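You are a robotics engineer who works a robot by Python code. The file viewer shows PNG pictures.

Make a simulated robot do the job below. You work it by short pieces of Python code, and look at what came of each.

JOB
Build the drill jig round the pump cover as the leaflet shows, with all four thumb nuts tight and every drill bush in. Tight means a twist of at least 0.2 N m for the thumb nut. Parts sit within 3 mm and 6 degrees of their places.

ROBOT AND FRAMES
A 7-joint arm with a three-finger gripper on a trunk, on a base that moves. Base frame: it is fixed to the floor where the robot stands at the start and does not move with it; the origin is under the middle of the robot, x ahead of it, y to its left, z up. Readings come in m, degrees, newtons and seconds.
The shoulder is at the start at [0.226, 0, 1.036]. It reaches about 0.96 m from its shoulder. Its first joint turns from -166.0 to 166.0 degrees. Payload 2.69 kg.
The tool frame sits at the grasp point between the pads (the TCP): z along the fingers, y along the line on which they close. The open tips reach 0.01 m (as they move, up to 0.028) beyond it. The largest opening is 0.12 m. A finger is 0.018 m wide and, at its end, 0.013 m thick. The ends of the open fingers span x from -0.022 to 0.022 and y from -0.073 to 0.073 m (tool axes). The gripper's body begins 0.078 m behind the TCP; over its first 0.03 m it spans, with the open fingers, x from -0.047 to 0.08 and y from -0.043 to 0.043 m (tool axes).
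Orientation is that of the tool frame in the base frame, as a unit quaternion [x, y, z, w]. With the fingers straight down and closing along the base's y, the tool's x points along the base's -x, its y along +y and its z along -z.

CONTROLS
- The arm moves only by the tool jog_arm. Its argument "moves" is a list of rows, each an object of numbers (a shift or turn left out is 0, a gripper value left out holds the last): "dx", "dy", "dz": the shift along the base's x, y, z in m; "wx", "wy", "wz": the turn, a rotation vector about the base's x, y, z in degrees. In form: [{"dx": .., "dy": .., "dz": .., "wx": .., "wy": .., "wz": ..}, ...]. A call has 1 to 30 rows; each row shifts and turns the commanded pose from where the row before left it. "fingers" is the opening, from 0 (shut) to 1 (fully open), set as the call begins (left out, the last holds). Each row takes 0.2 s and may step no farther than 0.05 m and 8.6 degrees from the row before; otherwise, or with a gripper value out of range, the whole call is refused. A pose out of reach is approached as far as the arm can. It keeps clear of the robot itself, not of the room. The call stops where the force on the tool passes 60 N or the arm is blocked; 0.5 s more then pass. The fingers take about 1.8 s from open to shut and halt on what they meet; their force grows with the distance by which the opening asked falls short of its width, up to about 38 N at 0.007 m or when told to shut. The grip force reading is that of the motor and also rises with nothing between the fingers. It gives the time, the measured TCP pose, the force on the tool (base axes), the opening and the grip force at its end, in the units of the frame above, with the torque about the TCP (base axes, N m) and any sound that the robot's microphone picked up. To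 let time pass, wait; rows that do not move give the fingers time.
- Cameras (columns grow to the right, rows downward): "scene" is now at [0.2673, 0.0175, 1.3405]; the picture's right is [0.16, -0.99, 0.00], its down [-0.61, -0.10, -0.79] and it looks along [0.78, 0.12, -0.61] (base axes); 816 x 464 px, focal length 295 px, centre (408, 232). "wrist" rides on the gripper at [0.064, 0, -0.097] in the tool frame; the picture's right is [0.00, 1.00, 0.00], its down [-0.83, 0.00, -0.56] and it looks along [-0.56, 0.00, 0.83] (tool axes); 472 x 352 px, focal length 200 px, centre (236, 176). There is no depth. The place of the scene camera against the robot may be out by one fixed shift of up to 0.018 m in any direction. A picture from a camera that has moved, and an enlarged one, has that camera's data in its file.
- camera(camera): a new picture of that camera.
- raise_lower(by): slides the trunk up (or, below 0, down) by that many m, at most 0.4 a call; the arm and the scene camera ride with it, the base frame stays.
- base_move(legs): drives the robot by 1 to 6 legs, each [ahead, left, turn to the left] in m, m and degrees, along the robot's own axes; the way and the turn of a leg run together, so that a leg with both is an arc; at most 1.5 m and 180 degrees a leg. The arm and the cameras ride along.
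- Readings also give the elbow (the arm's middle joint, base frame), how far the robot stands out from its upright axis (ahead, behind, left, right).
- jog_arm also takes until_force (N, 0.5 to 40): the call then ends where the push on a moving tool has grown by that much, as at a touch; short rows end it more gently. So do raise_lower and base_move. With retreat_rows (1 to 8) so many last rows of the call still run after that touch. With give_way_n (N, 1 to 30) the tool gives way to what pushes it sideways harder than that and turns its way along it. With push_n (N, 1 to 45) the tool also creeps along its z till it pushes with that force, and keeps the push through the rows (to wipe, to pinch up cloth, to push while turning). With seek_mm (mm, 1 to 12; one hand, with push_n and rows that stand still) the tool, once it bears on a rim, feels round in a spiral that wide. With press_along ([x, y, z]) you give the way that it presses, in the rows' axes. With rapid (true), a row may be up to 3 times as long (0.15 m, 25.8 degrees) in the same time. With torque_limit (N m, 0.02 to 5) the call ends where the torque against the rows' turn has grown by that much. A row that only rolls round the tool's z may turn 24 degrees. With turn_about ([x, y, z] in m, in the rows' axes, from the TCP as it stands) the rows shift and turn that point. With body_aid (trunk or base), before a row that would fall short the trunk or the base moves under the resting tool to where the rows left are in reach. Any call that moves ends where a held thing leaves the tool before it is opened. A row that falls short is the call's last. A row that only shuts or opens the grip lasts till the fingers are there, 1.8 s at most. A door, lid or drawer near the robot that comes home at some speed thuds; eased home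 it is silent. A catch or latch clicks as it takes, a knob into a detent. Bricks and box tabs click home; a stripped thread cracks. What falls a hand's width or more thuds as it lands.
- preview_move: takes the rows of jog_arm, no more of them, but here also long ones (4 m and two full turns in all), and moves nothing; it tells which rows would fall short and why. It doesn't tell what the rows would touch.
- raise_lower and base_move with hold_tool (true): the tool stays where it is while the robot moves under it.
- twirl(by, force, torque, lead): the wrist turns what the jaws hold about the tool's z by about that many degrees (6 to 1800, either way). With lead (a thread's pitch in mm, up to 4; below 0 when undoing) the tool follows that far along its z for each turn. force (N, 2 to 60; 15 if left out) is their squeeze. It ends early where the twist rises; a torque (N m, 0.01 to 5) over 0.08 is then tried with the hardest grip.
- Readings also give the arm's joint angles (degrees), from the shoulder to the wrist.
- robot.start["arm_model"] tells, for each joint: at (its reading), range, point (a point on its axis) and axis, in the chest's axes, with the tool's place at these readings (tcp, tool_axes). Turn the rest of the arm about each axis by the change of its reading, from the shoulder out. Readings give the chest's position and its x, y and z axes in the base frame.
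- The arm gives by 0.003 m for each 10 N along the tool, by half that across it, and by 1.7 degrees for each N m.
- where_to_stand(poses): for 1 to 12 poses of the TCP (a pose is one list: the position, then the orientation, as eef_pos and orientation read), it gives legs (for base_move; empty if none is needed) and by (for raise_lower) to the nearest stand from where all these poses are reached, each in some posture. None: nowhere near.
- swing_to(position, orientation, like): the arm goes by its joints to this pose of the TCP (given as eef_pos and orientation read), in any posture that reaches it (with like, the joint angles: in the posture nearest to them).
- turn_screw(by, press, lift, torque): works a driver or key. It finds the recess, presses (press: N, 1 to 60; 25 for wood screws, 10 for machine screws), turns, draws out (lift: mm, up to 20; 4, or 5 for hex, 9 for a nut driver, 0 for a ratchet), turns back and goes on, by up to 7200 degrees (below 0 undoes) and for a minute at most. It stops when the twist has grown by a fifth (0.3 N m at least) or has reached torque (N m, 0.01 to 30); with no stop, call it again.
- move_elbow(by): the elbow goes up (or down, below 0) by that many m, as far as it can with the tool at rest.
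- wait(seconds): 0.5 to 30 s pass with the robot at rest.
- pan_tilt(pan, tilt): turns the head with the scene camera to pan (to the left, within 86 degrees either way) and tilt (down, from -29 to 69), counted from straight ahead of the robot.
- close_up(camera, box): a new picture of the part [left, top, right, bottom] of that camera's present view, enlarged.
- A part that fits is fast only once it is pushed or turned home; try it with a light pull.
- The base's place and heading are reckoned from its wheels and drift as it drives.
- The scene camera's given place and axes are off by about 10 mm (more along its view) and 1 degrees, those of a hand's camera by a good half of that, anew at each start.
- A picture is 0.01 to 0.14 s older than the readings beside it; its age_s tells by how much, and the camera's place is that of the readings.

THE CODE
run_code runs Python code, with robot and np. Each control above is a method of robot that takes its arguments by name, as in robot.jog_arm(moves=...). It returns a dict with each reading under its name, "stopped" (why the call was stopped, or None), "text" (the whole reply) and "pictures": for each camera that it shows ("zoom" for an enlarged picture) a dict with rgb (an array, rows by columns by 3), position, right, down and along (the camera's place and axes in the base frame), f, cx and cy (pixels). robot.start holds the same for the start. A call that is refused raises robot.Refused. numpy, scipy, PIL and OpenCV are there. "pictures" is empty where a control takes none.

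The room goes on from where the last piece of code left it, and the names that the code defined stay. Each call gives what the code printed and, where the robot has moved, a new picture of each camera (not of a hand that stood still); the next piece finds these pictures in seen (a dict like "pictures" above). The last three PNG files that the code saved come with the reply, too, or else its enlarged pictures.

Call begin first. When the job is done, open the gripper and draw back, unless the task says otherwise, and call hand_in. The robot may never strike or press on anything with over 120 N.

Request:
begin()

```text
The code runs in /workdir/runs/start0.
t: 0.0
eef_pos: [0.4672, -0.2025, 1.0801]
orientation: [0.0, 1.0, 0.001, 0.0]
force: [0.3, -0.1, -0.3]
moment: [0.01, 0.01, 0.02]
finger_gap: 0.1202
grip_force: 0.1
joint angles: [-32.2, 116.6, 55.4, 119.8, 49.0, 102.6, 79.3]
elbow: [0.5052, 0.1436, 1.2167]
trunk travel left (down, up): [-0.613, 0.0]
robot x, y, heading: [-0.0022, -0.0003, 0.2]
stands out: [0.578, 0.306, 0.306, 0.306]
chest position: [0.1265, -0.0, 1.036]
chest axes: [[1.0, 0.0, 0.0], [0.0, 1.0, 0.0], [0.0, 0.0, 1.0]]
head pan, tilt: [9.0, 37.8]
at 0 s; pictures: scene, wrist
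```

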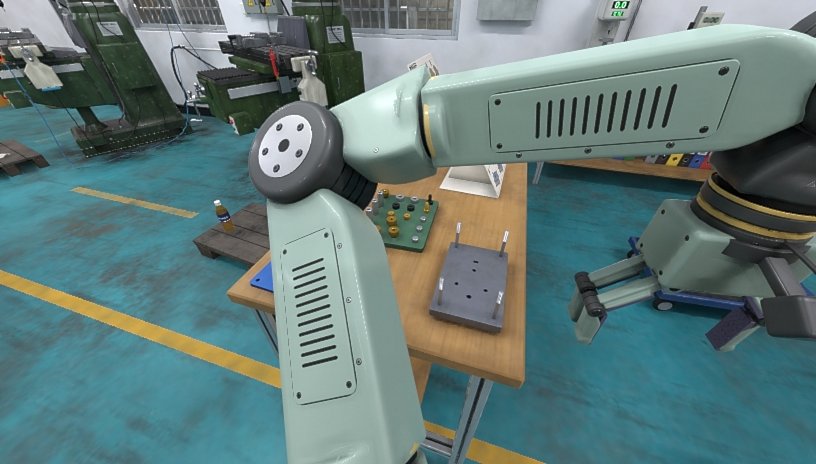

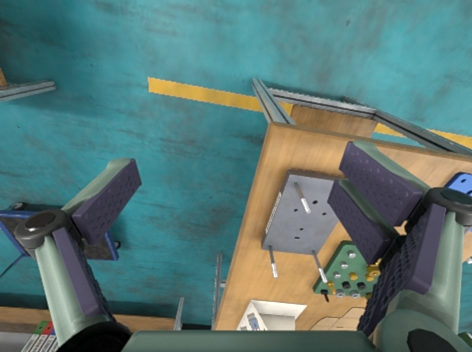

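```python
print(robot.start.keys())
for k,v in robot.start.items():
    if k not in('pictures',): print(k, v)
for k,v in robot.start['pictures'].items():
    print(k,{a:b for a,b in v.items() if a!='rgb'})
r=robot.close_up(camera='scene', box=[340,140,560,340])
print(r['text'])
```

```text
dict_keys(['stopped', 'text', 't', 'eef_pos', 'orientation', 'force', 'moment', 'finger_gap', 'grip_force', 'joint angles', 'elbow', 'trunk travel left (down, up)', 'robot x, y, heading', 'stands out', 'chest position', 'chest axes', 'head pan, tilt', 'pictures', 'arm_model'])
stopped None
text t: 0.0
eef_pos: [0.4672, -0.2025, 1.0801]
orientation: [0.0, 1.0, 0.001, 0.0]
force: [0.3, -0.1, -0.3]
moment: [0.01, 0.01, 0.02]
finger_gap: 0.1202
grip_force: 0.1
joint angles: [-32.2, 116.6, 55.4, 119.8, 49.0, 102.6, 79.3]
elbow: [0.5052, 0.1436, 1.2167]
trunk travel left (down, up): [-0.613, 0.0]
robot x, y, heading: [-0.0022, -0.0003, 0.2]
stands out: [0.578, 0.306, 0.306, 0.306]
chest position: [0.1265, -0.0, 1.036]
chest axes: [[1.0, 0.0, 0.0], [0.0, 1.0, 0.0], [0.0, 0.0, 1.0]]
head pan, tilt: [9.0, 37.8]
t 0.0
eef_pos [0.4672, -0.2025, 1.0801]
orientation [0.0, 1.0, 0.001, 0.0]
force [0.3, -0.1, -0.3]
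moment [0.01, 0.01, 0.02]
finger_gap 0.1202
grip_force 0.1
joint angles [-32.2, 116.6, 55.4, 119.8, 49.0, 102.6, 79.3]
elbow [0.5052, 0.1436, 1.2167]
trunk travel left (down, up) [-0.613, 0.0]
robot x, y, heading [-0.0022, -0.0003, 0.2]
stands out [0.578, 0.306, 0.306, 0.306]
chest position [0.1265, -0.0, 1.036]
chest axes [[1.0, 0.0, 0.0], [0.0, 1.0, 0.0], [0.0, 0.0, 1.0]]
head pan, tilt [9.0, 37.8]
arm_model {'at': [-32.21, 116.57, 55.45, 119.84, 48.99, 102.56, 79.26], 'range': [[-164.0, 164.0], [-66.0, 124.0], [-147.0, 147.0], [2.0, 147.0], [-164.0, 164.0], [-115.0, 115.0], [-172.0, 172.0]], 'point': [[0.1, 0.0, 0.1], [0.1, 0.0, 0.0], [0.1817, 0.0515, 0.0483], [0.3803, 0.1422, 0.1789], [0.3865, 0.0317, 0.2266], [0.3419, -0.203, 0.2798], [0.3419, -0.203, 0.2098]], 'axis': [[0.0, 0.0, -1.0], [0.533, -0.8461, 0.0], [0.7568, 0.4767, 0.4473], [0.614, -0.2835, -0.7366], [-0.182, -0.959, 0.2174], [0.9825, -0.1864, 0.0], [0.0, 0.0, -1.0]], 'slides': [False, False, False, False, False, False, False], 'tcp': [0.3419, -0.203, 0.0444], 'tool_axes': [[-1.0, 0.0, 0.0], [0.0, 1.0, 0.0], [0.0, 0.0, -1.0]]}
scene {'position': array([0.2673, 0.0175, 1.3405]), 'right': array([ 0.1559, -0.9878,  0.    ]), 'down': array([-0.6051, -0.0955, -0.7904]), 'along': array([ 0.7807,  0.1232, -0.6126]), 'f': 294.9, 'cx': 408.0, 'cy': 232.0, 'age_s': 0.025}
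wrist {'position': array([ 0.4039, -0.2028,  1.176 ]), 'right': array([-3.3e-03,  1.0e+00, -3.0e-04]), 'down': array([0.8312, 0.003 , 0.5559]), 'along': array([ 0.5559,  0.0016, -0.8312]), 'f': 199.9, 'cx': 236.0, 'cy': 176.0, 'age_s': 0.045}
2.32 times; it has an f, cx and cy of its own
at 0 s; pictures: 002_zoom.png
```

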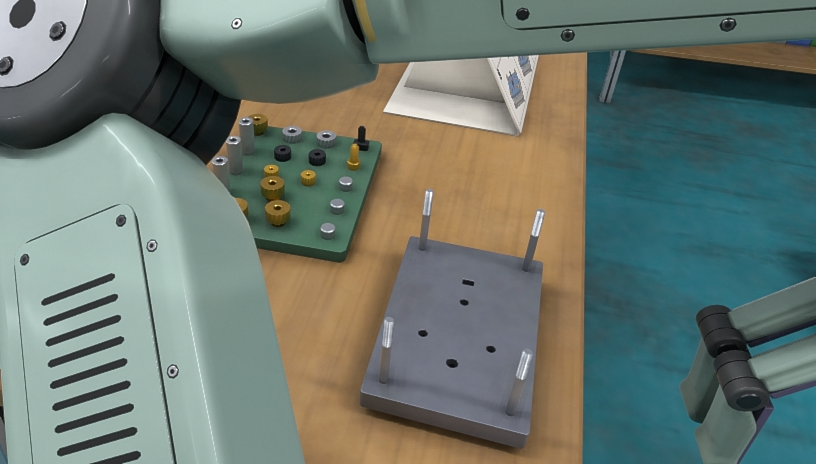

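```python
from PIL import Image
from scipy.spatial.transform import Rotation as Rot
import cv2
def ray(p,u,v):
    d=np.array(p['along'])+np.array(p['right'])*(u-p['cx'])/p['f']+np.array(p['down'])*(v-p['cy'])/p['f']
    return np.array(p['position']),d/np.linalg.norm(d)
def onz(p,u,v,z):
    o,d=ray(p,u,v); return o+d*(z-o[2])/d[2]
def tri(obs):
    A=np.zeros((3,3));b=np.zeros(3)
    for p,u,v in obs:
        o,d=ray(p,u,v);M=np.eye(3)-np.outer(d,d);A+=M;b+=M@o
    x=np.linalg.solve(A,b)
    res=[np.linalg.norm(np.cross(x-ray(p,u,v)[0],ray(p,u,v)[1])) for p,u,v in obs]
    return x,np.round(res,4)
def proj(p,X):
    d=np.array(X)-np.array(p['position']);z=d@np.array(p['along'])
    return np.array([p['cx']+p['f']*(d@np.array(p['right']))/z,p['cy']+p['f']*(d@np.array(p['down']))/z])
np.set_printoptions(precision=4,suppress=True)
S=robot.start['pictures']['scene'];W=robot.start['pictures']['wrist']
print(tri([(S,524,380),(W,270,123)]))
print(tri([(S,502,326),(W,288,172)]))
print(tri([(S,507,231),(W,275,276)]))
r=robot.pan_tilt(pan=-40,tilt=35);print(r['text'])
```

```text
(array([ 0.5275, -0.1405,  0.8372]), array([0.0077, 0.0077]))
(array([ 0.6096, -0.1044,  0.8658]), array([0.0063, 0.0063]))
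(array([ 0.8142, -0.1189,  0.9417]), array([0.0005, 0.0005]))
t: 1.6
eef_pos: [0.4672, -0.2025, 1.0801]
orientation: [0.0, 1.0, 0.001, 0.0]
force: [-0.4, 0.2, 0.0]
moment: [-0.01, -0.01, -0.02]
finger_gap: 0.1202
grip_force: 0.0
joint angles: [-32.2, 116.6, 55.4, 119.8, 49.0, 102.6, 79.3]
elbow: [0.5052, 0.1436, 1.2167]
trunk travel left (down, up): [-0.613, 0.0]
robot x, y, heading: [-0.0022, -0.0003, 0.2]
stands out: [0.578, 0.306, 0.306, 0.306]
chest position: [0.1265, -0.0, 1.036]
chest axes: [[1.0, 0.0, 0.0], [0.0, 1.0, 0.0], [0.0, 0.0, 1.0]]
head pan, tilt: [-40.0, 34.9]
at 2 s; pictures: scene, wrist
```

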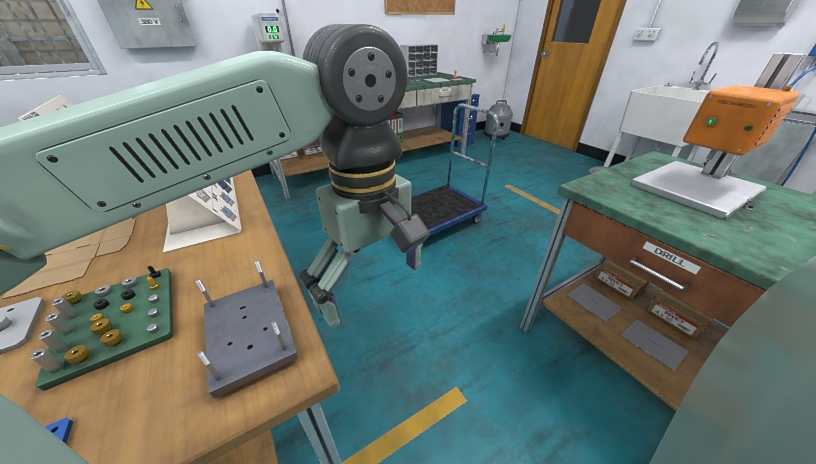

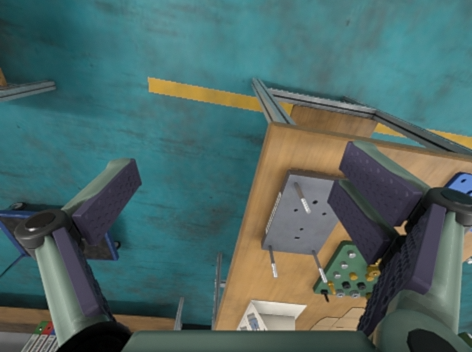

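```python
def save(p,name,scale=1):
    im=Image.fromarray(np.asarray(p['rgb']).astype(np.uint8))
    if scale!=1: im=im.resize((int(im.width*scale),int(im.height*scale)),Image.LANCZOS)
    im.save(name)
robot.pan_tilt(pan=-80,tilt=45); P1=robot.camera(camera='scene')['pictures']['scene']; save(P1,'a1.png')
robot.pan_tilt(pan=55,tilt=40); P2=robot.camera(camera='scene')['pictures']['scene']; save(P2,'a2.png')
robot.pan_tilt(pan=0,tilt=30)
for (u,v) in [(524,385),(527,165),(228,292)]:
    print(onz(S,u,v,0.84))
```

```text
[ 0.5257 -0.1366  0.84  ]
[ 1.4013 -0.2757  0.84  ]
[0.6313 0.4748 0.84  ]
at 7 s; pictures: scene, wrist, a1.png, a2.png
```

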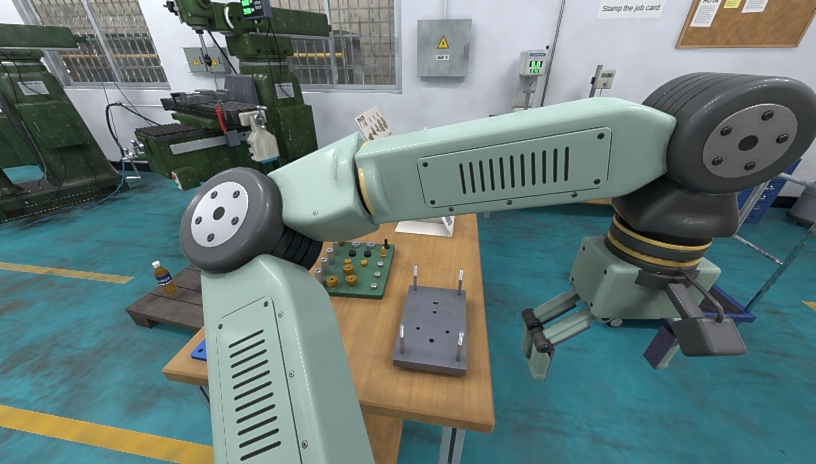

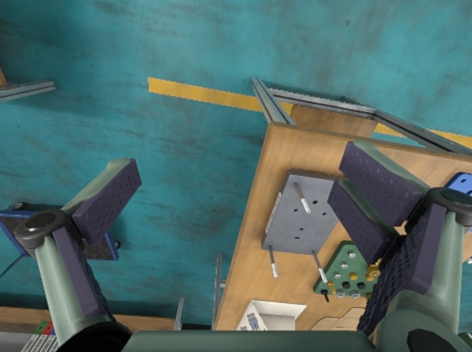

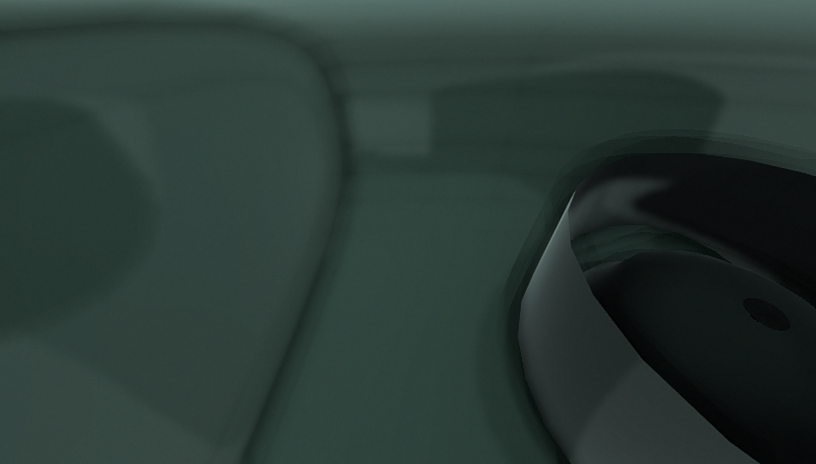

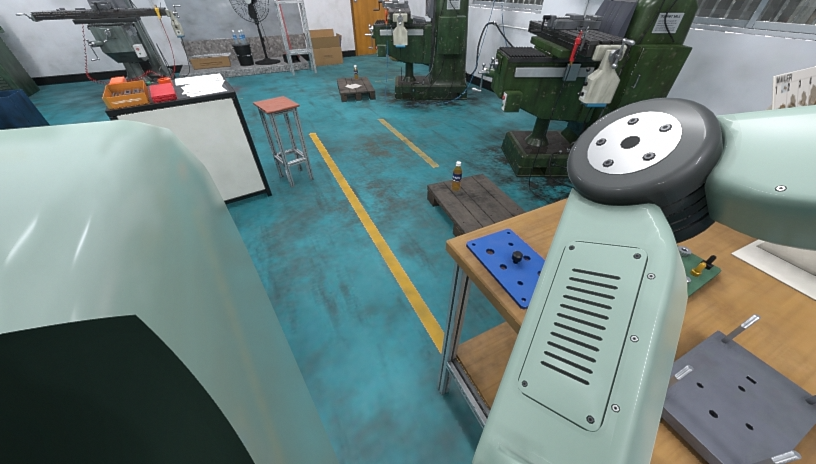

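```python
r=robot.move_elbow(by=-0.15);print(r['text'])
```

```text
t: 8.3
eef_pos: [0.4672, -0.2025, 1.0803]
orientation: [0.0, 1.0, 0.0, 0.0]
force: [-0.3, 0.4, 0.4]
moment: [-0.02, 0.02, -0.02]
finger_gap: 0.1202
grip_force: 0.1
joint angles: [-22.0, 104.0, 49.7, 119.7, 54.8, 115.1, 69.0]
elbow: [0.5566, 0.1057, 1.1469]
out of reach, approached as far as the arm can: row 1
trunk travel left (down, up): [-0.613, 0.0]
robot x, y, heading: [-0.0022, -0.0003, 0.2]
stands out: [0.628, 0.306, 0.306, 0.306]
chest position: [0.1258, 0.0001, 1.0347]
chest axes: [[1.0, 0.0, 0.0002], [0.0, 1.0, -0.0001], [-0.0002, 0.0001, 1.0]]
head pan, tilt: [0.1, 30.1]
at 8 s; pictures: scene, wrist
```

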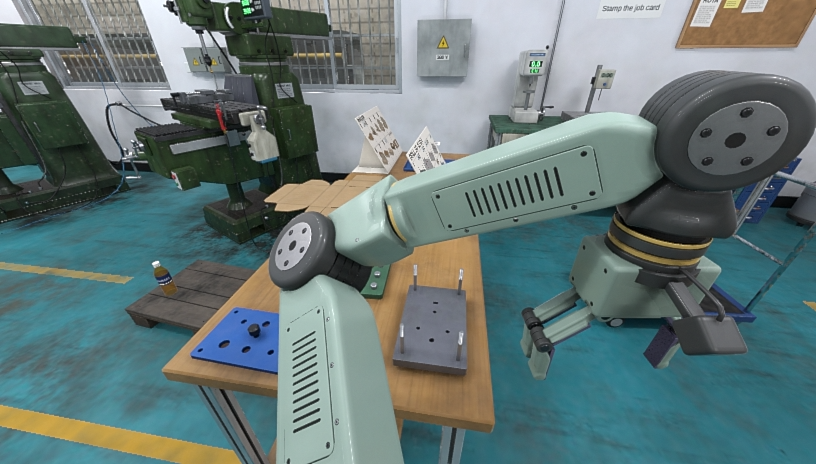

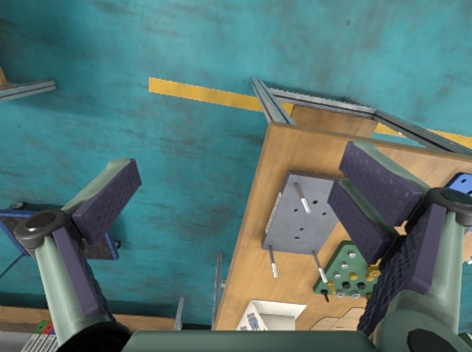

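```python
mv=[{'dx':-0.015,'dy':-0.04}]*7
print(robot.preview_move(moves=mv)['text'])
r=robot.jog_arm(moves=mv);print(r['text'])
r=robot.pan_tilt(pan=8,tilt=35)
```

```text
every row is in reach
t: 10.2
eef_pos: [0.3648, -0.4827, 1.0803]
orientation: [0.0, 1.0, 0.002, 0.0]
force: [0.5, -0.2, -0.1]
moment: [0.01, 0.02, -0.02]
finger_gap: 0.1202
grip_force: 0.0
joint angles: [24.9, 118.2, 76.5, 85.7, 61.8, 104.2, 62.4]
elbow: [0.4937, -0.1654, 1.2135]
joints allow a turn about the tool's z of: [110.0, -230.0]
trunk travel left (down, up): [-0.613, 0.0]
robot x, y, heading: [-0.0022, -0.0003, 0.2]
stands out: [0.57, 0.306, 0.306, 0.564]
chest position: [0.1259, 0.0001, 1.0352]
chest axes: [[1.0, 0.0001, 0.0], [-0.0001, 1.0, -0.0002], [0.0, 0.0002, 1.0]]
head pan, tilt: [0.1, 30.1]
at 11 s; pictures: scene, wrist
```

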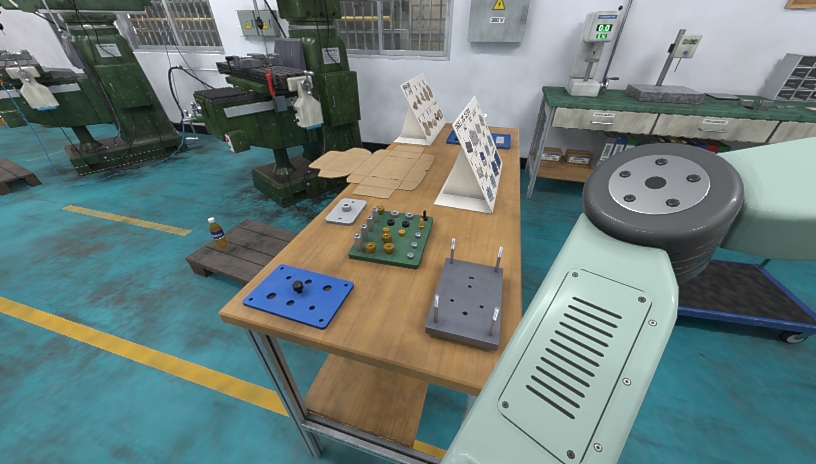

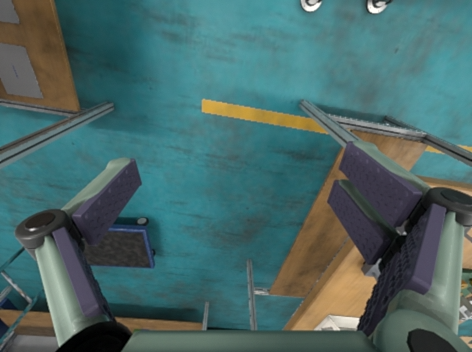

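```python
S0=seen['scene']
def zoom(box,cam='scene',name=None):
    r=robot.close_up(camera=cam,box=box);p=r['pictures']['zoom']
    if name: save(p,name)
    return p
Z1=zoom([315,190,445,275],name='z1.png')
Z2=zoom([430,85,520,220],name='z2.png')
Z3=zoom([235,255,365,335],name='z3.png')
```

```text
at 11 s; pictures: z1.png, z2.png, z3.png
```

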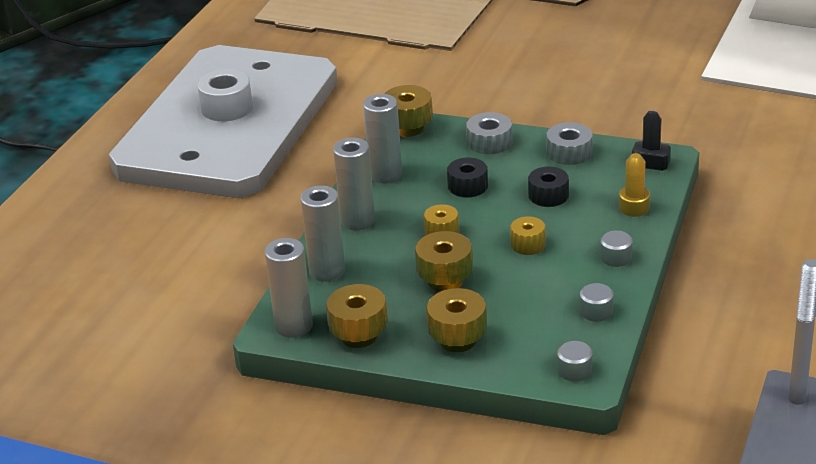

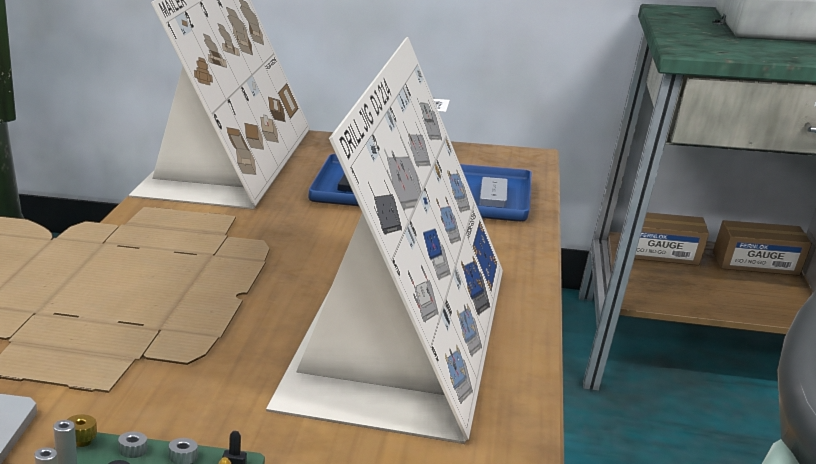

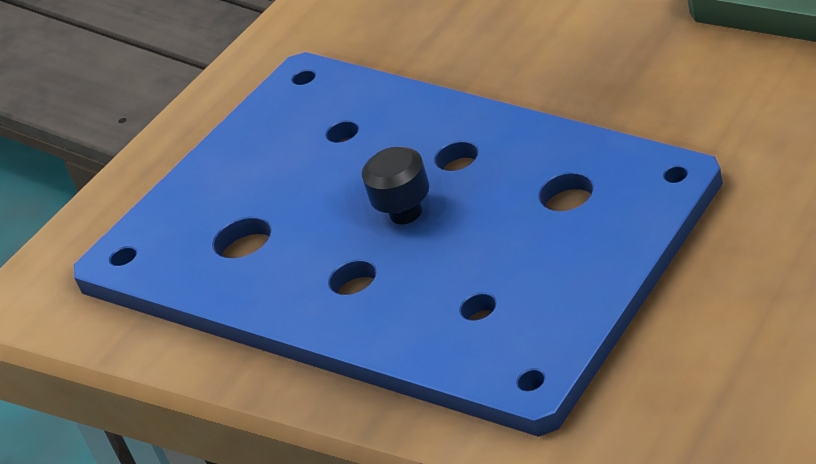

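```python
for (u,v) in [(437,208),(495,212),(519,128),(521,320),(221,313)]:
    print('table',onz(S0,u,v,0.84))
print('cart',onz(S0,790,340,0),onz(S0,680,322,0.1))
print('tableleg',onz(S0,316,455,0))
Wp=seen['wrist']
for (u,v) in [(113,105),(302,103),(143,222),(250,260),(203,106)]:
    print('w',onz(Wp,u,v,0))
r=robot.pan_tilt(pan=-50,tilt=35)
```

```text
table [1.1406 0.0376 0.84  ]
table [ 1.1408 -0.1543  0.84  ]
table [ 2.1646 -0.3977  0.84  ]
table [ 0.7001 -0.1638  0.84  ]
table [0.6304 0.4715 0.84  ]
cart [ 1.4758 -1.8323  0.    ] [ 1.4288 -1.2325  0.1   ]
tableleg [0.6534 0.4244 0.    ]
w [ 0.603  -1.1842  0.    ]
w [ 0.5843 -0.1044  0.    ]
w [ 1.5562 -1.2525  0.    ]
w [ 2.0815 -0.332   0.    ]
w [ 0.605  -0.6693  0.    ]
at 13 s; pictures: scene, wrist
```

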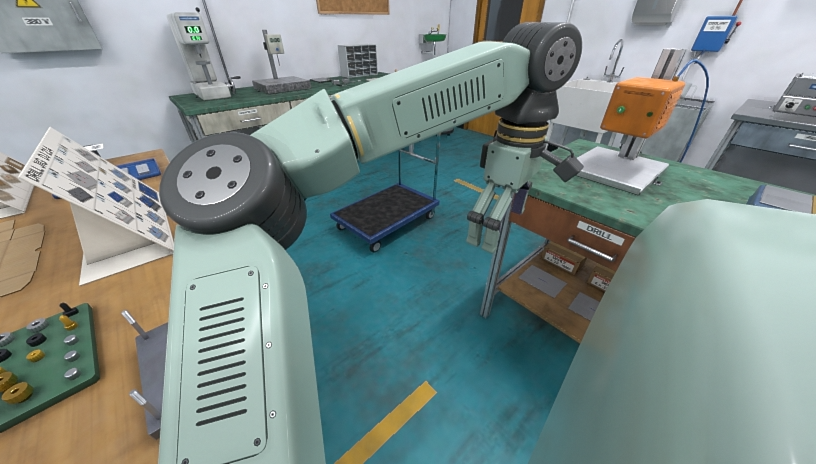

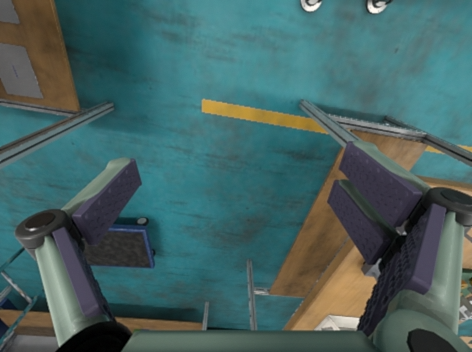

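```python
import time
last={}
def upd(r):
    global last
    if 'eef_pos' in r: last=r
    return r
def state():
    return upd(robot.wait(seconds=0.5))
def pose(r=None):
    r=r or last
    return np.array(r['eef_pos']),Rot.from_quat(r['orientation'])
def rows_between(p0,R0,p1,R1,step=0.04,ang=7.0):
    dp=np.array(p1)-p0; dw=(R1*R0.inv()).as_rotvec(degrees=True)
    n=int(max(1,np.ceil(np.linalg.norm(dp)/step),np.ceil(np.linalg.norm(dw)/ang)))
    return [dict(dx=float(dp[0]/n),dy=float(dp[1]/n),dz=float(dp[2]/n),wx=float(dw[0]/n),wy=float(dw[1]/n),wz=float(dw[2]/n)) for i in range(n)]
def Rzx(z,x):
    z=np.array(z,float);z/=np.linalg.norm(z);x=np.array(x,float);x-=z*(x@z);x/=np.linalg.norm(x)
    return Rot.from_matrix(np.c_[x,np.cross(z,x),z])
r=upd(robot.base_move(legs=[[0.10,-0.28,0]]));print(r['text'])
p0,R0=pose()
az=np.radians(48);el=np.radians(42)
R1=Rzx([np.cos(el)*np.cos(az),np.cos(el)*np.sin(az),-np.sin(el)],[0,0,-1])
p1=np.array([1.08,-0.40,1.10])
mv=rows_between(p0,R0,p1,R1)
print(len(mv),robot.preview_move(moves=mv)['text'])
```

```text
t: 15.7
eef_pos: [0.4656, -0.7598, 1.0801]
orientation: [-0.001, 1.0, 0.0, 0.0]
force: [-0.8, -0.2, -0.2]
moment: [-0.02, -0.03, 0.0]
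finger_gap: 0.1202
grip_force: 0.0
joint angles: [24.6, 118.2, 76.3, 86.0, 61.9, 103.9, 62.4]
elbow: [0.5948, -0.4377, 1.213]
trunk travel left (down, up): [-0.613, 0.0]
robot x, y, heading: [0.101, -0.2772, 0.1]
stands out: [0.571, 0.306, 0.306, 0.564]
chest position: [0.2262, -0.2775, 1.0359]
chest axes: [[1.0, 0.0015, 0.0002], [-0.0015, 1.0, -0.0003], [-0.0002, 0.0003, 1.0]]
head pan, tilt: [-49.9, 34.9]
18 every row is in reach
at 16 s; pictures: scene, wrist
```

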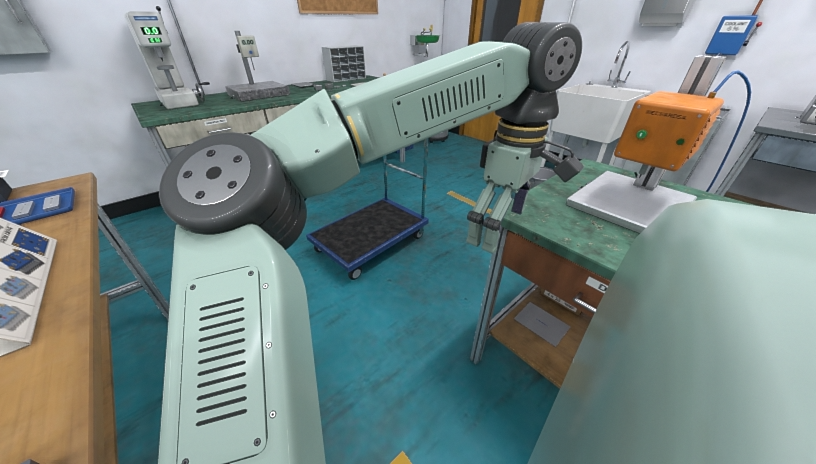

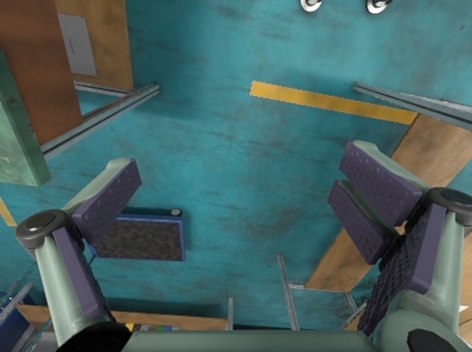

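```python
r=upd(robot.jog_arm(moves=mv));print(r['text'])
robot.pan_tilt(pan=20,tilt=35)
```

```text
t: 20.0
eef_pos: [1.081, -0.3985, 1.102]
orientation: [-0.37, 0.836, 0.167, 0.369]
force: [-0.2, 0.9, 0.1]
moment: [0.02, 0.0, 0.0]
finger_gap: 0.1202
grip_force: 0.1
joint angles: [12.1, 111.5, 109.1, 19.2, 111.7, 91.5, 108.4]
elbow: [0.6498, -0.3751, 1.1558]
joints allow a turn about the tool's z of: [60.0, -280.0]
trunk travel left (down, up): [-0.613, 0.0]
robot x, y, heading: [0.101, -0.2775, 0.1]
stands out: [1.043, 0.306, 0.306, 0.315]
chest position: [0.2264, -0.2779, 1.0359]
chest axes: [[1.0, 0.0015, 0.0001], [-0.0015, 1.0, -0.0001], [-0.0001, 0.0001, 1.0]]
head pan, tilt: [-49.9, 34.9]
at 22 s; pictures: scene, wrist
```

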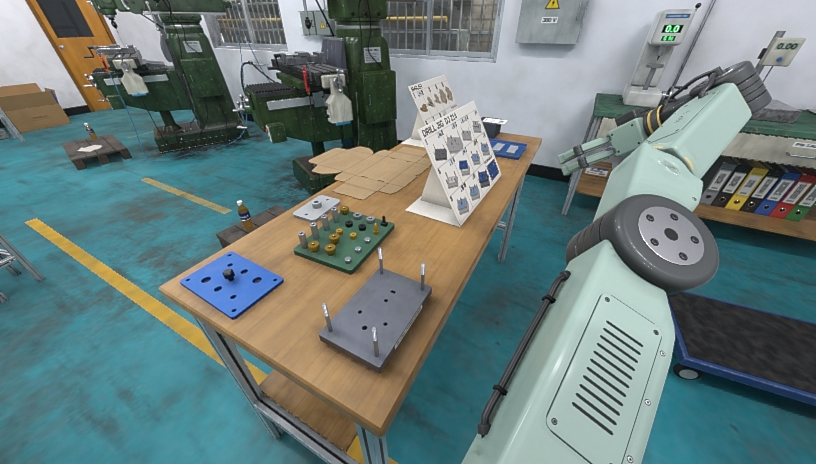

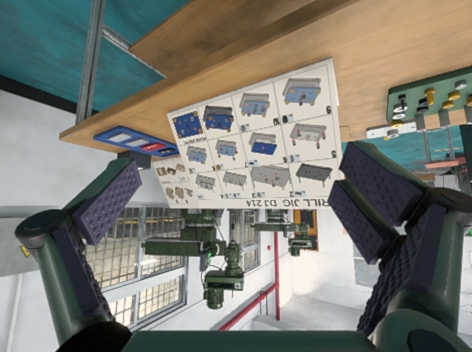

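```python
def mosaic(cam,box,S=6):
    """stitch 6x tiles into one virtual picture"""
    base=robot.camera(camera=cam)['pictures'][cam]
    H,Wd=base['rgb'].shape[:2]
    l,t,rr,b=box
    out=np.zeros((int((b-t)*S),int((rr-l)*S),3),np.uint8)
    tw,th=Wd/6,H/6
    nx=int(np.ceil((rr-l)/(tw-2)));ny=int(np.ceil((b-t)/(th-2)))
    f=base['f']*S;cx=(base['cx']-l)*S;cy=(base['cy']-t)*S
    for i in range(nx):
        for j in range(ny):
            x0=min(max(l-1+i*(tw-2),0),Wd-tw);y0=min(max(t-1+j*(th-2),0),H-th)
            z=robot.close_up(camera=cam,box=[x0,y0,x0+tw,y0+th])['pictures']['zoom']
            s=f/z['f']
            M=np.array([[s,0,cx-s*z['cx']+0.5*(s-1)],[0,s,cy-s*z['cy']+0.5*(s-1)]])
            im=cv2.warpAffine(np.asarray(z['rgb']).astype(np.uint8),M,(out.shape[1],out.shape[0]),flags=cv2.INTER_LINEAR,borderMode=cv2.BORDER_REPLICATE)
            mk=cv2.warpAffine(np.ones(z['rgb'].shape[:2],np.uint8),M,(out.shape[1],out.shape[0]),flags=cv2.INTER_NEAREST)
            out[mk>0]=im[mk>0]
    p=dict(base);p.update(rgb=out,f=f,cx=cx,cy=cy);p['zinfo']={k:v for k,v in z.items() if k!='rgb'};p['zshape']=z['rgb'].shape
    return p
t0=time.time()
L=mosaic('wrist',[160,50,350,215])
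print(time.time()-t0,L['zinfo'],L['zshape'])
Image.fromarray(L['rgb'][::-1,::-1]).save('leaf.png')
```

```text
3.8345746994018555 {'position': array([ 1.0047, -0.4849,  1.1199]), 'right': array([-0.7431,  0.6692,  0.0007]), 'down': array([0.0978, 0.1076, 0.9894]), 'along': array([ 0.662 ,  0.7352, -0.1454]), 'f': 1198.5, 'cx': -457.5, 'cy': 82.2, 'age_s': 0.049} (352, 472, 3)
at 22 s; pictures: leaf.png
```

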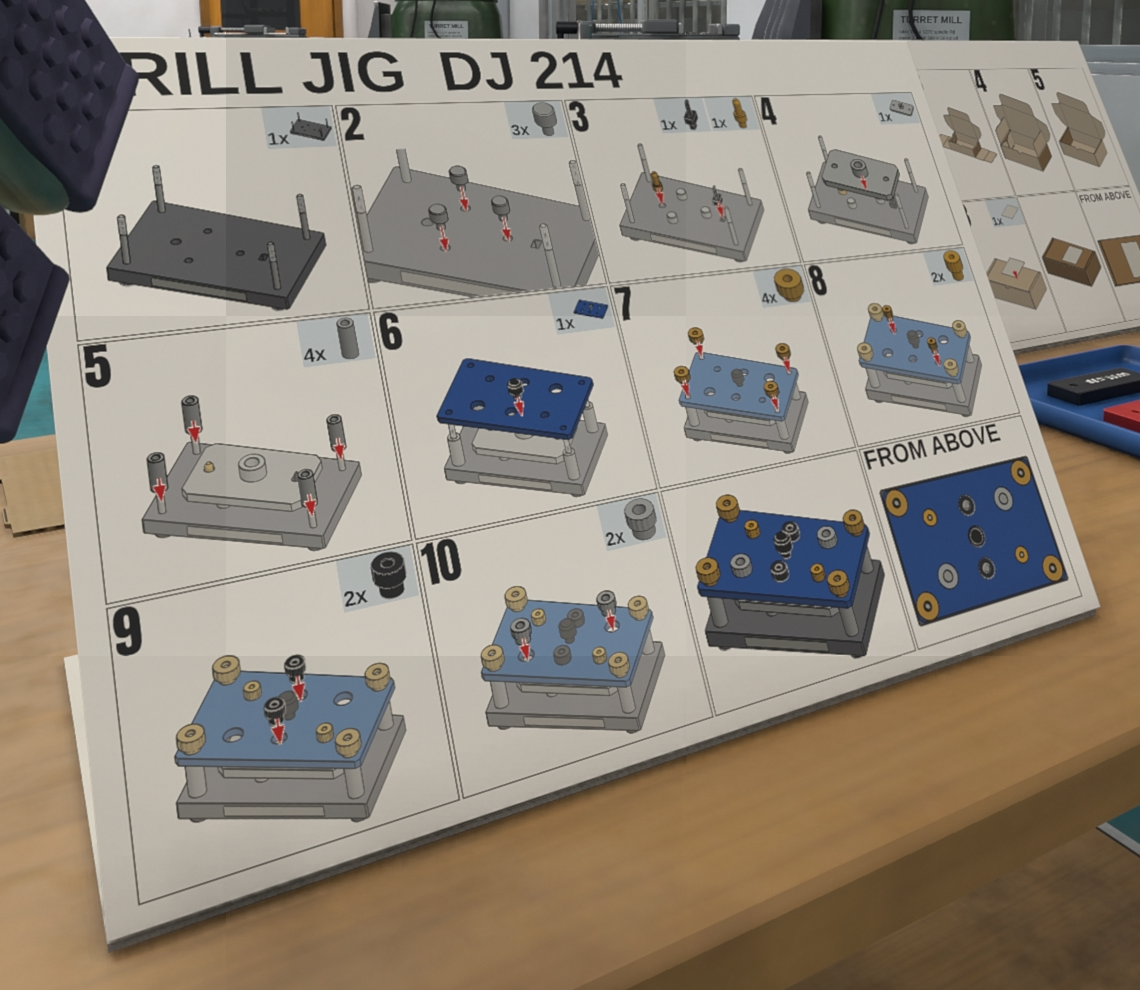

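```python
im=Image.fromarray(L['rgb'][::-1,::-1])
im.crop((560,85,970,300)).resize((1435,752),Image.LANCZOS).save('l1.png')
im.crop((670,410,1100,700)).resize((1290,870),Image.LANCZOS).save('l2.png')
im.crop((80,90,680,570)).resize((1320,1056),Image.LANCZOS).save('l3.png')
```

```text
at 22 s; pictures: l1.png, l2.png, l3.png
```

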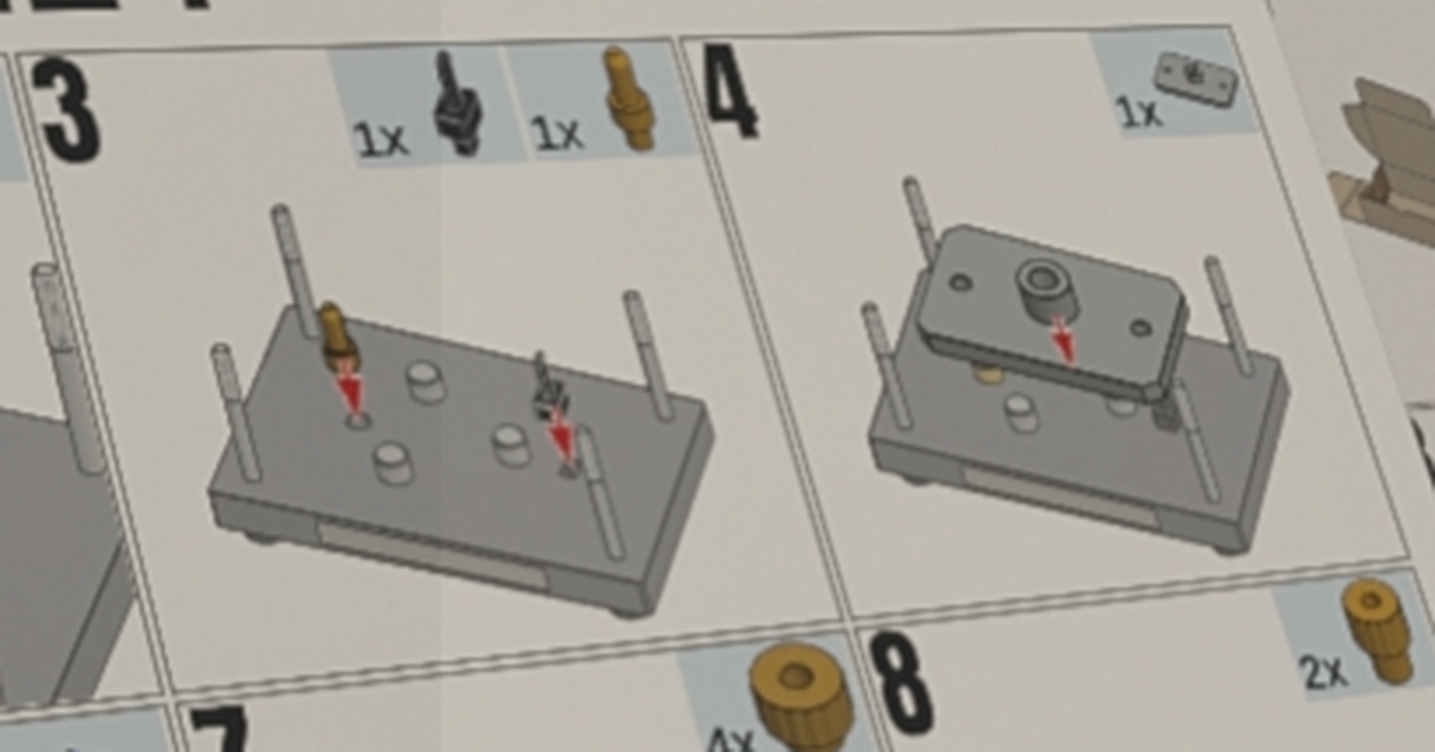

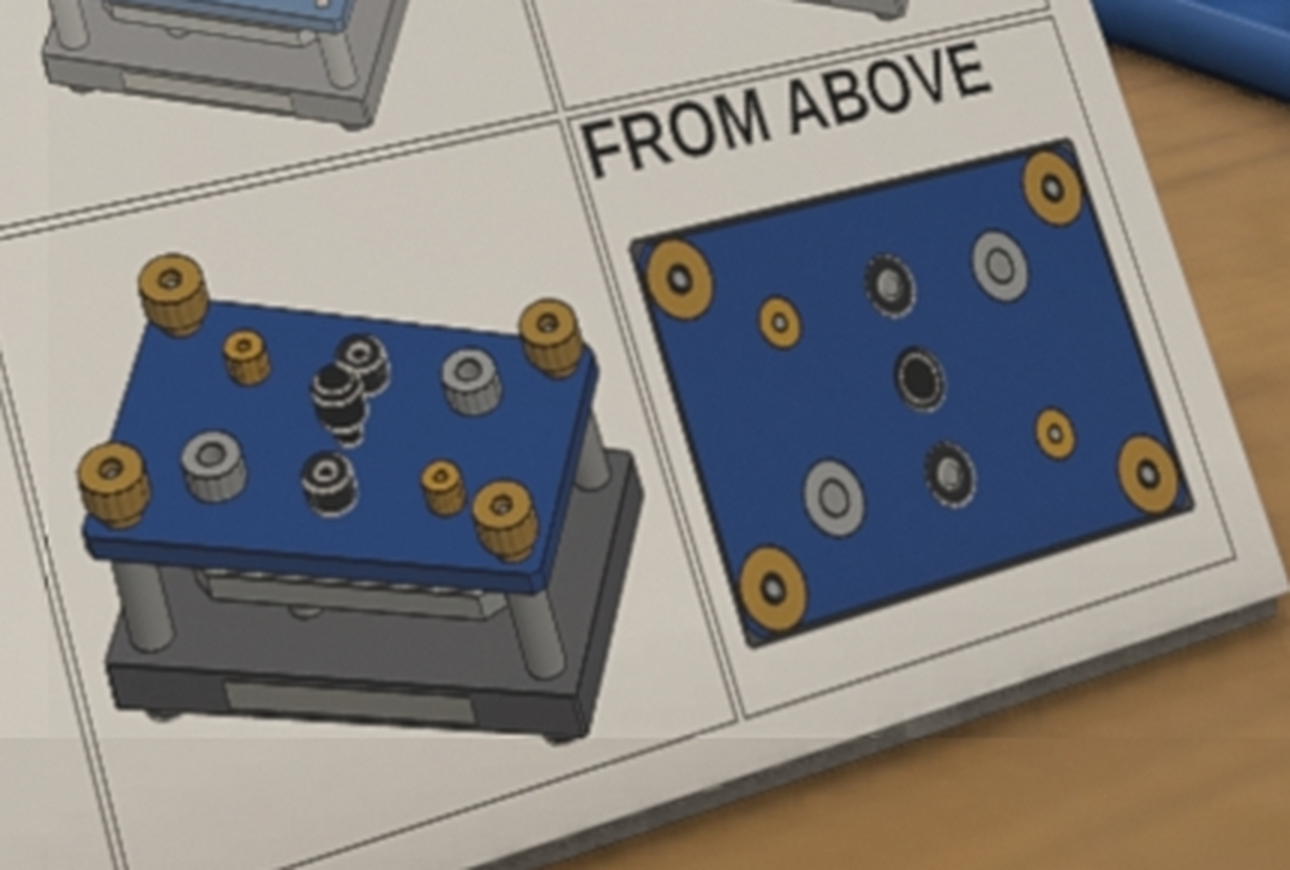

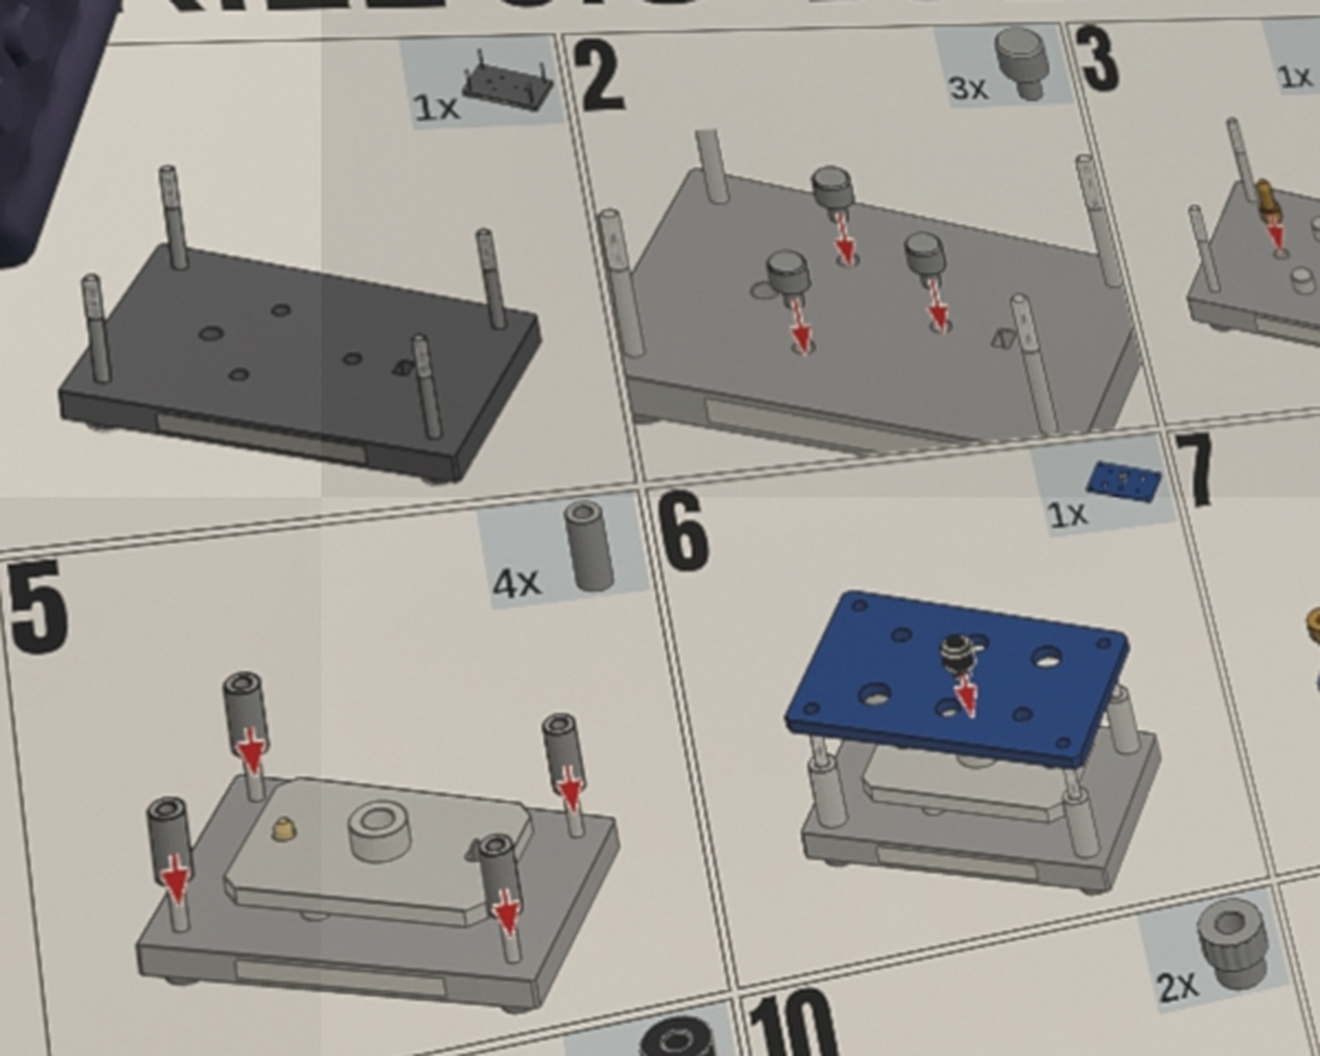

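```python
def Rdown(yaw):
    # yaw=0: tool x -> base -x, closing along base y
    return Rot.from_euler('z',yaw,degrees=True)*Rot.from_quat([0,1,0,0])
p0,R0=pose()
mv=rows_between(p0,R0,[0.58,-0.62,1.10],Rdown(0))
r=upd(robot.jog_arm(moves=mv));print(r['text'])
pts={'base':onz(S0,468,298,0.87),'tray':onz(S0,392,238,0.855),'cover':onz(S0,346,210,0.85),'blue':onz(S0,299,297,0.85)}
print(pts)
poses=[list(map(float,[*v[:2],z]))+[0,1,0,0] for v in pts.values() for z in (0.87,0.99)]
print(robot.where_to_stand(poses=poses)['text'])
```

```text
t: 25.3
eef_pos: [0.5791, -0.6201, 1.0988]
orientation: [-0.004, 1.0, 0.002, 0.001]
force: [-0.4, 0.7, 0.5]
moment: [0.0, 0.0, 0.06]
finger_gap: 0.1202
grip_force: 0.1
joint angles: [-5.0, 119.0, 67.1, 99.2, 56.6, 105.2, 74.9]
elbow: [0.6381, -0.2847, 1.2183]
joints allow a turn about the tool's z of: [100.0, -250.0]
trunk travel left (down, up): [-0.613, 0.0]
robot x, y, heading: [0.1011, -0.2775, 0.1]
stands out: [0.608, 0.306, 0.306, 0.426]
chest position: [0.2266, -0.2779, 1.0363]
chest axes: [[1.0, 0.0015, -0.0001], [-0.0015, 1.0, -0.0002], [0.0001, 0.0002, 1.0]]
head pan, tilt: [20.0, 34.9]
{'base': array([ 0.7184, -0.0511,  0.87  ]), 'tray': array([0.9298, 0.1531, 0.855 ]), 'cover': array([1.0692, 0.3324, 0.85  ]), 'blue': array([0.6883, 0.3194, 0.85  ])}
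legs: [[0.15, 0.525, 0.0]]
by: -0.1
at 25 s; pictures: scene, wrist
```

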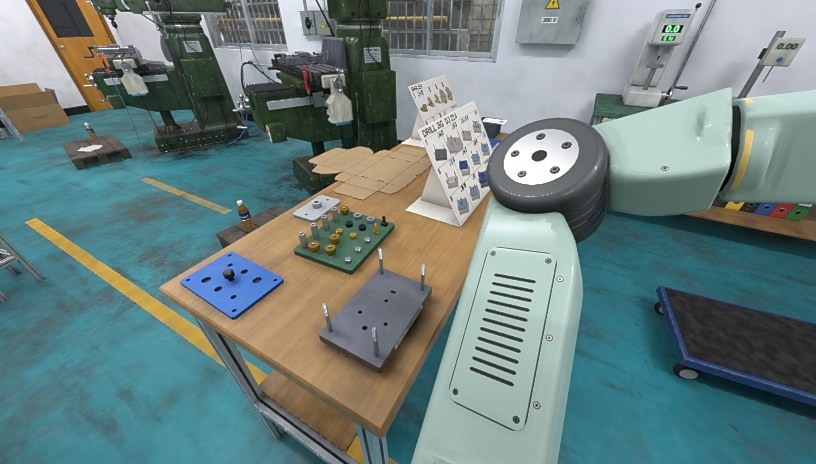

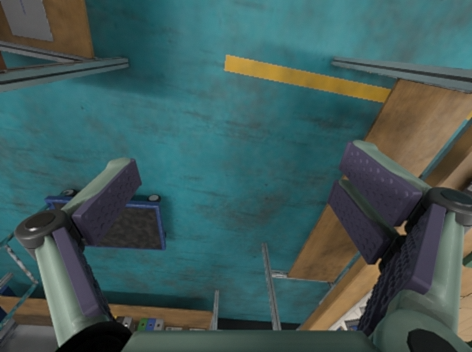

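```python
r=upd(robot.base_move(legs=[[0.0,0.49,0],[0.11,0,0]]));print(r['text'])
robot.pan_tilt(pan=0,tilt=48)
```

```text
t: 30.7
eef_pos: [0.6897, -0.1263, 1.1002]
orientation: [-0.008, 1.0, 0.001, 0.0]
force: [-0.4, -0.1, 0.4]
moment: [-0.01, 0.03, 0.05]
finger_gap: 0.1202
grip_force: 0.0
joint angles: [-4.9, 119.0, 67.1, 99.1, 56.5, 105.1, 74.9]
elbow: [0.7438, 0.2124, 1.2216]
trunk travel left (down, up): [-0.613, 0.0]
robot x, y, heading: [0.2044, 0.2118, 0.8]
stands out: [0.608, 0.306, 0.306, 0.426]
chest position: [0.3338, 0.2148, 1.0364]
chest axes: [[1.0, 0.0092, -0.0003], [-0.0092, 1.0, 0.0], [0.0003, 0.0, 1.0]]
head pan, tilt: [20.0, 34.9]
at 32 s; pictures: scene, wrist
```

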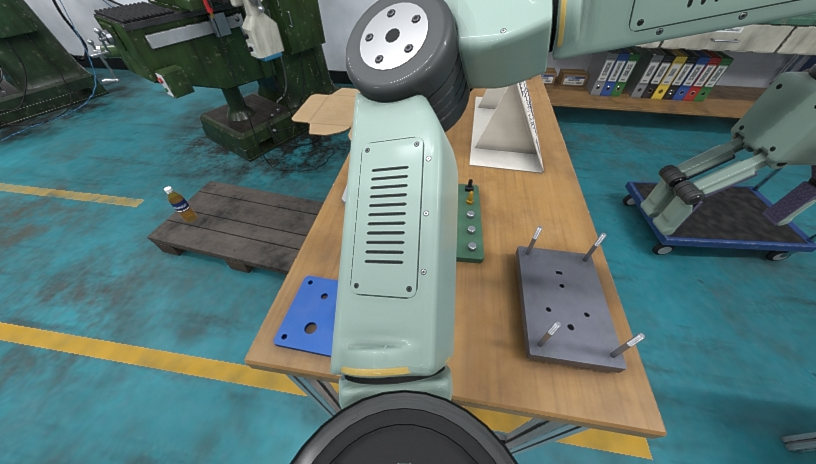

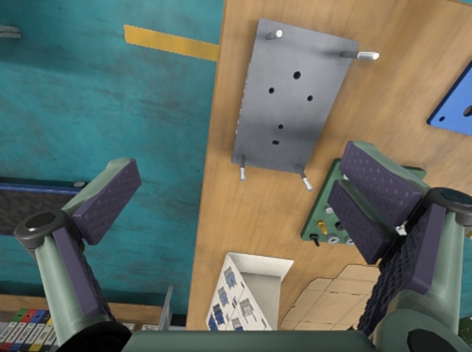

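```python
def brief(r):
    p,R=pose(r)
    e=(R*Rdown(0).inv()).as_euler('zyx',degrees=True)
    return f"t={r['t']:.1f} p={p} yaw,ry,rx={np.round(e,2)} F={r['force']} M={r['moment']} gap={r['finger_gap']} gf={r['grip_force']} stop={r['stopped']}"
def camtool(r,pic):
    p,R=pose(r)
    return R.inv().apply(pic['position']-p),np.array([R.inv().apply(pic[k]) for k in('right','down','along')])
r=state();print(brief(r));print(r.keys())
p0,R0=pose()
tgt=np.array([0.72,-0.05,1.02])
r=upd(robot.jog_arm(moves=rows_between(p0,R0,tgt,Rdown(0))));print(brief(r),r['pictures'].keys())
for i in range(3):
    r=state();print(brief(r), r['chest position'])
    c=robot.camera(camera='wrist');print(c.keys());print(camtool(r,c['pictures']['wrist']))
```

```text
t=32.4 p=[ 0.6899 -0.1263  1.1004] yaw,ry,rx=[0.92 0.   0.11] F=[0.0, 0.3, -0.5] M=[-0.02, -0.02, 0.01] gap=0.1202 gf=0.0 stop=None
dict_keys(['stopped', 'text', 't', 'eef_pos', 'orientation', 'force', 'mean force', 'moment', 'finger_gap', 'grip_force', 'joint angles', 'elbow', 'trunk travel left (down, up)', 'robot x, y, heading', 'stands out', 'chest position', 'chest axes', 'head pan, tilt', 'pictures'])
t=33.5 p=[ 0.7187 -0.0487  1.0182] yaw,ry,rx=[ 0.   -0.23 -0.  ] F=[-0.7, 0.1, 0.7] M=[0.02, -0.04, 0.0] gap=0.1202 gf=0.0 stop=None dict_keys([])
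t=34.0 p=[ 0.7185 -0.0477  1.0185] yaw,ry,rx=[ 0.11 -0.23  0.11] F=[0.3, 0.3, 0.2] M=[0.01, 0.02, 0.0] gap=0.1202 gf=0.2 stop=None [0.334, 0.2148, 1.0364]
dict_keys(['stopped', 'text', 'taken', 'pictures'])
(array([ 0.0635, -0.0017, -0.0974]), array([[ 0.0042,  1.    ,  0.0025],
       [-0.8318,  0.0049, -0.555 ],
       [-0.555 ,  0.0002,  0.8318]]))
t=34.5 p=[ 0.7185 -0.0477  1.0185] yaw,ry,rx=[ 0.11 -0.23  0.11] F=[-0.4, 1.1, 0.7] M=[0.0, 0.01, 0.0] gap=0.1202 gf=0.1 stop=None [0.3341, 0.2149, 1.0364]
dict_keys(['stopped', 'text', 'taken', 'pictures'])
(array([ 0.0634, -0.0017, -0.0974]), array([[ 0.0044,  1.    ,  0.0024],
       [-0.8318,  0.005 , -0.555 ],
       [-0.555 ,  0.0004,  0.8318]]))
t=35.0 p=[ 0.7185 -0.0477  1.0185] yaw,ry,rx=[ 0.11 -0.23  0.11] F=[-0.4, -0.4, -0.3] M=[-0.03, 0.01, -0.02] gap=0.1202 gf=0.0 stop=None [0.334, 0.2148, 1.0364]
dict_keys(['stopped', 'text', 'taken', 'pictures'])
(array([ 0.0634, -0.0017, -0.0974]), array([[ 0.0043,  1.    ,  0.0025],
       [-0.8318,  0.0051, -0.555 ],
       [-0.555 ,  0.0003,  0.8318]]))
at 35 s; pictures: scene, wrist
```

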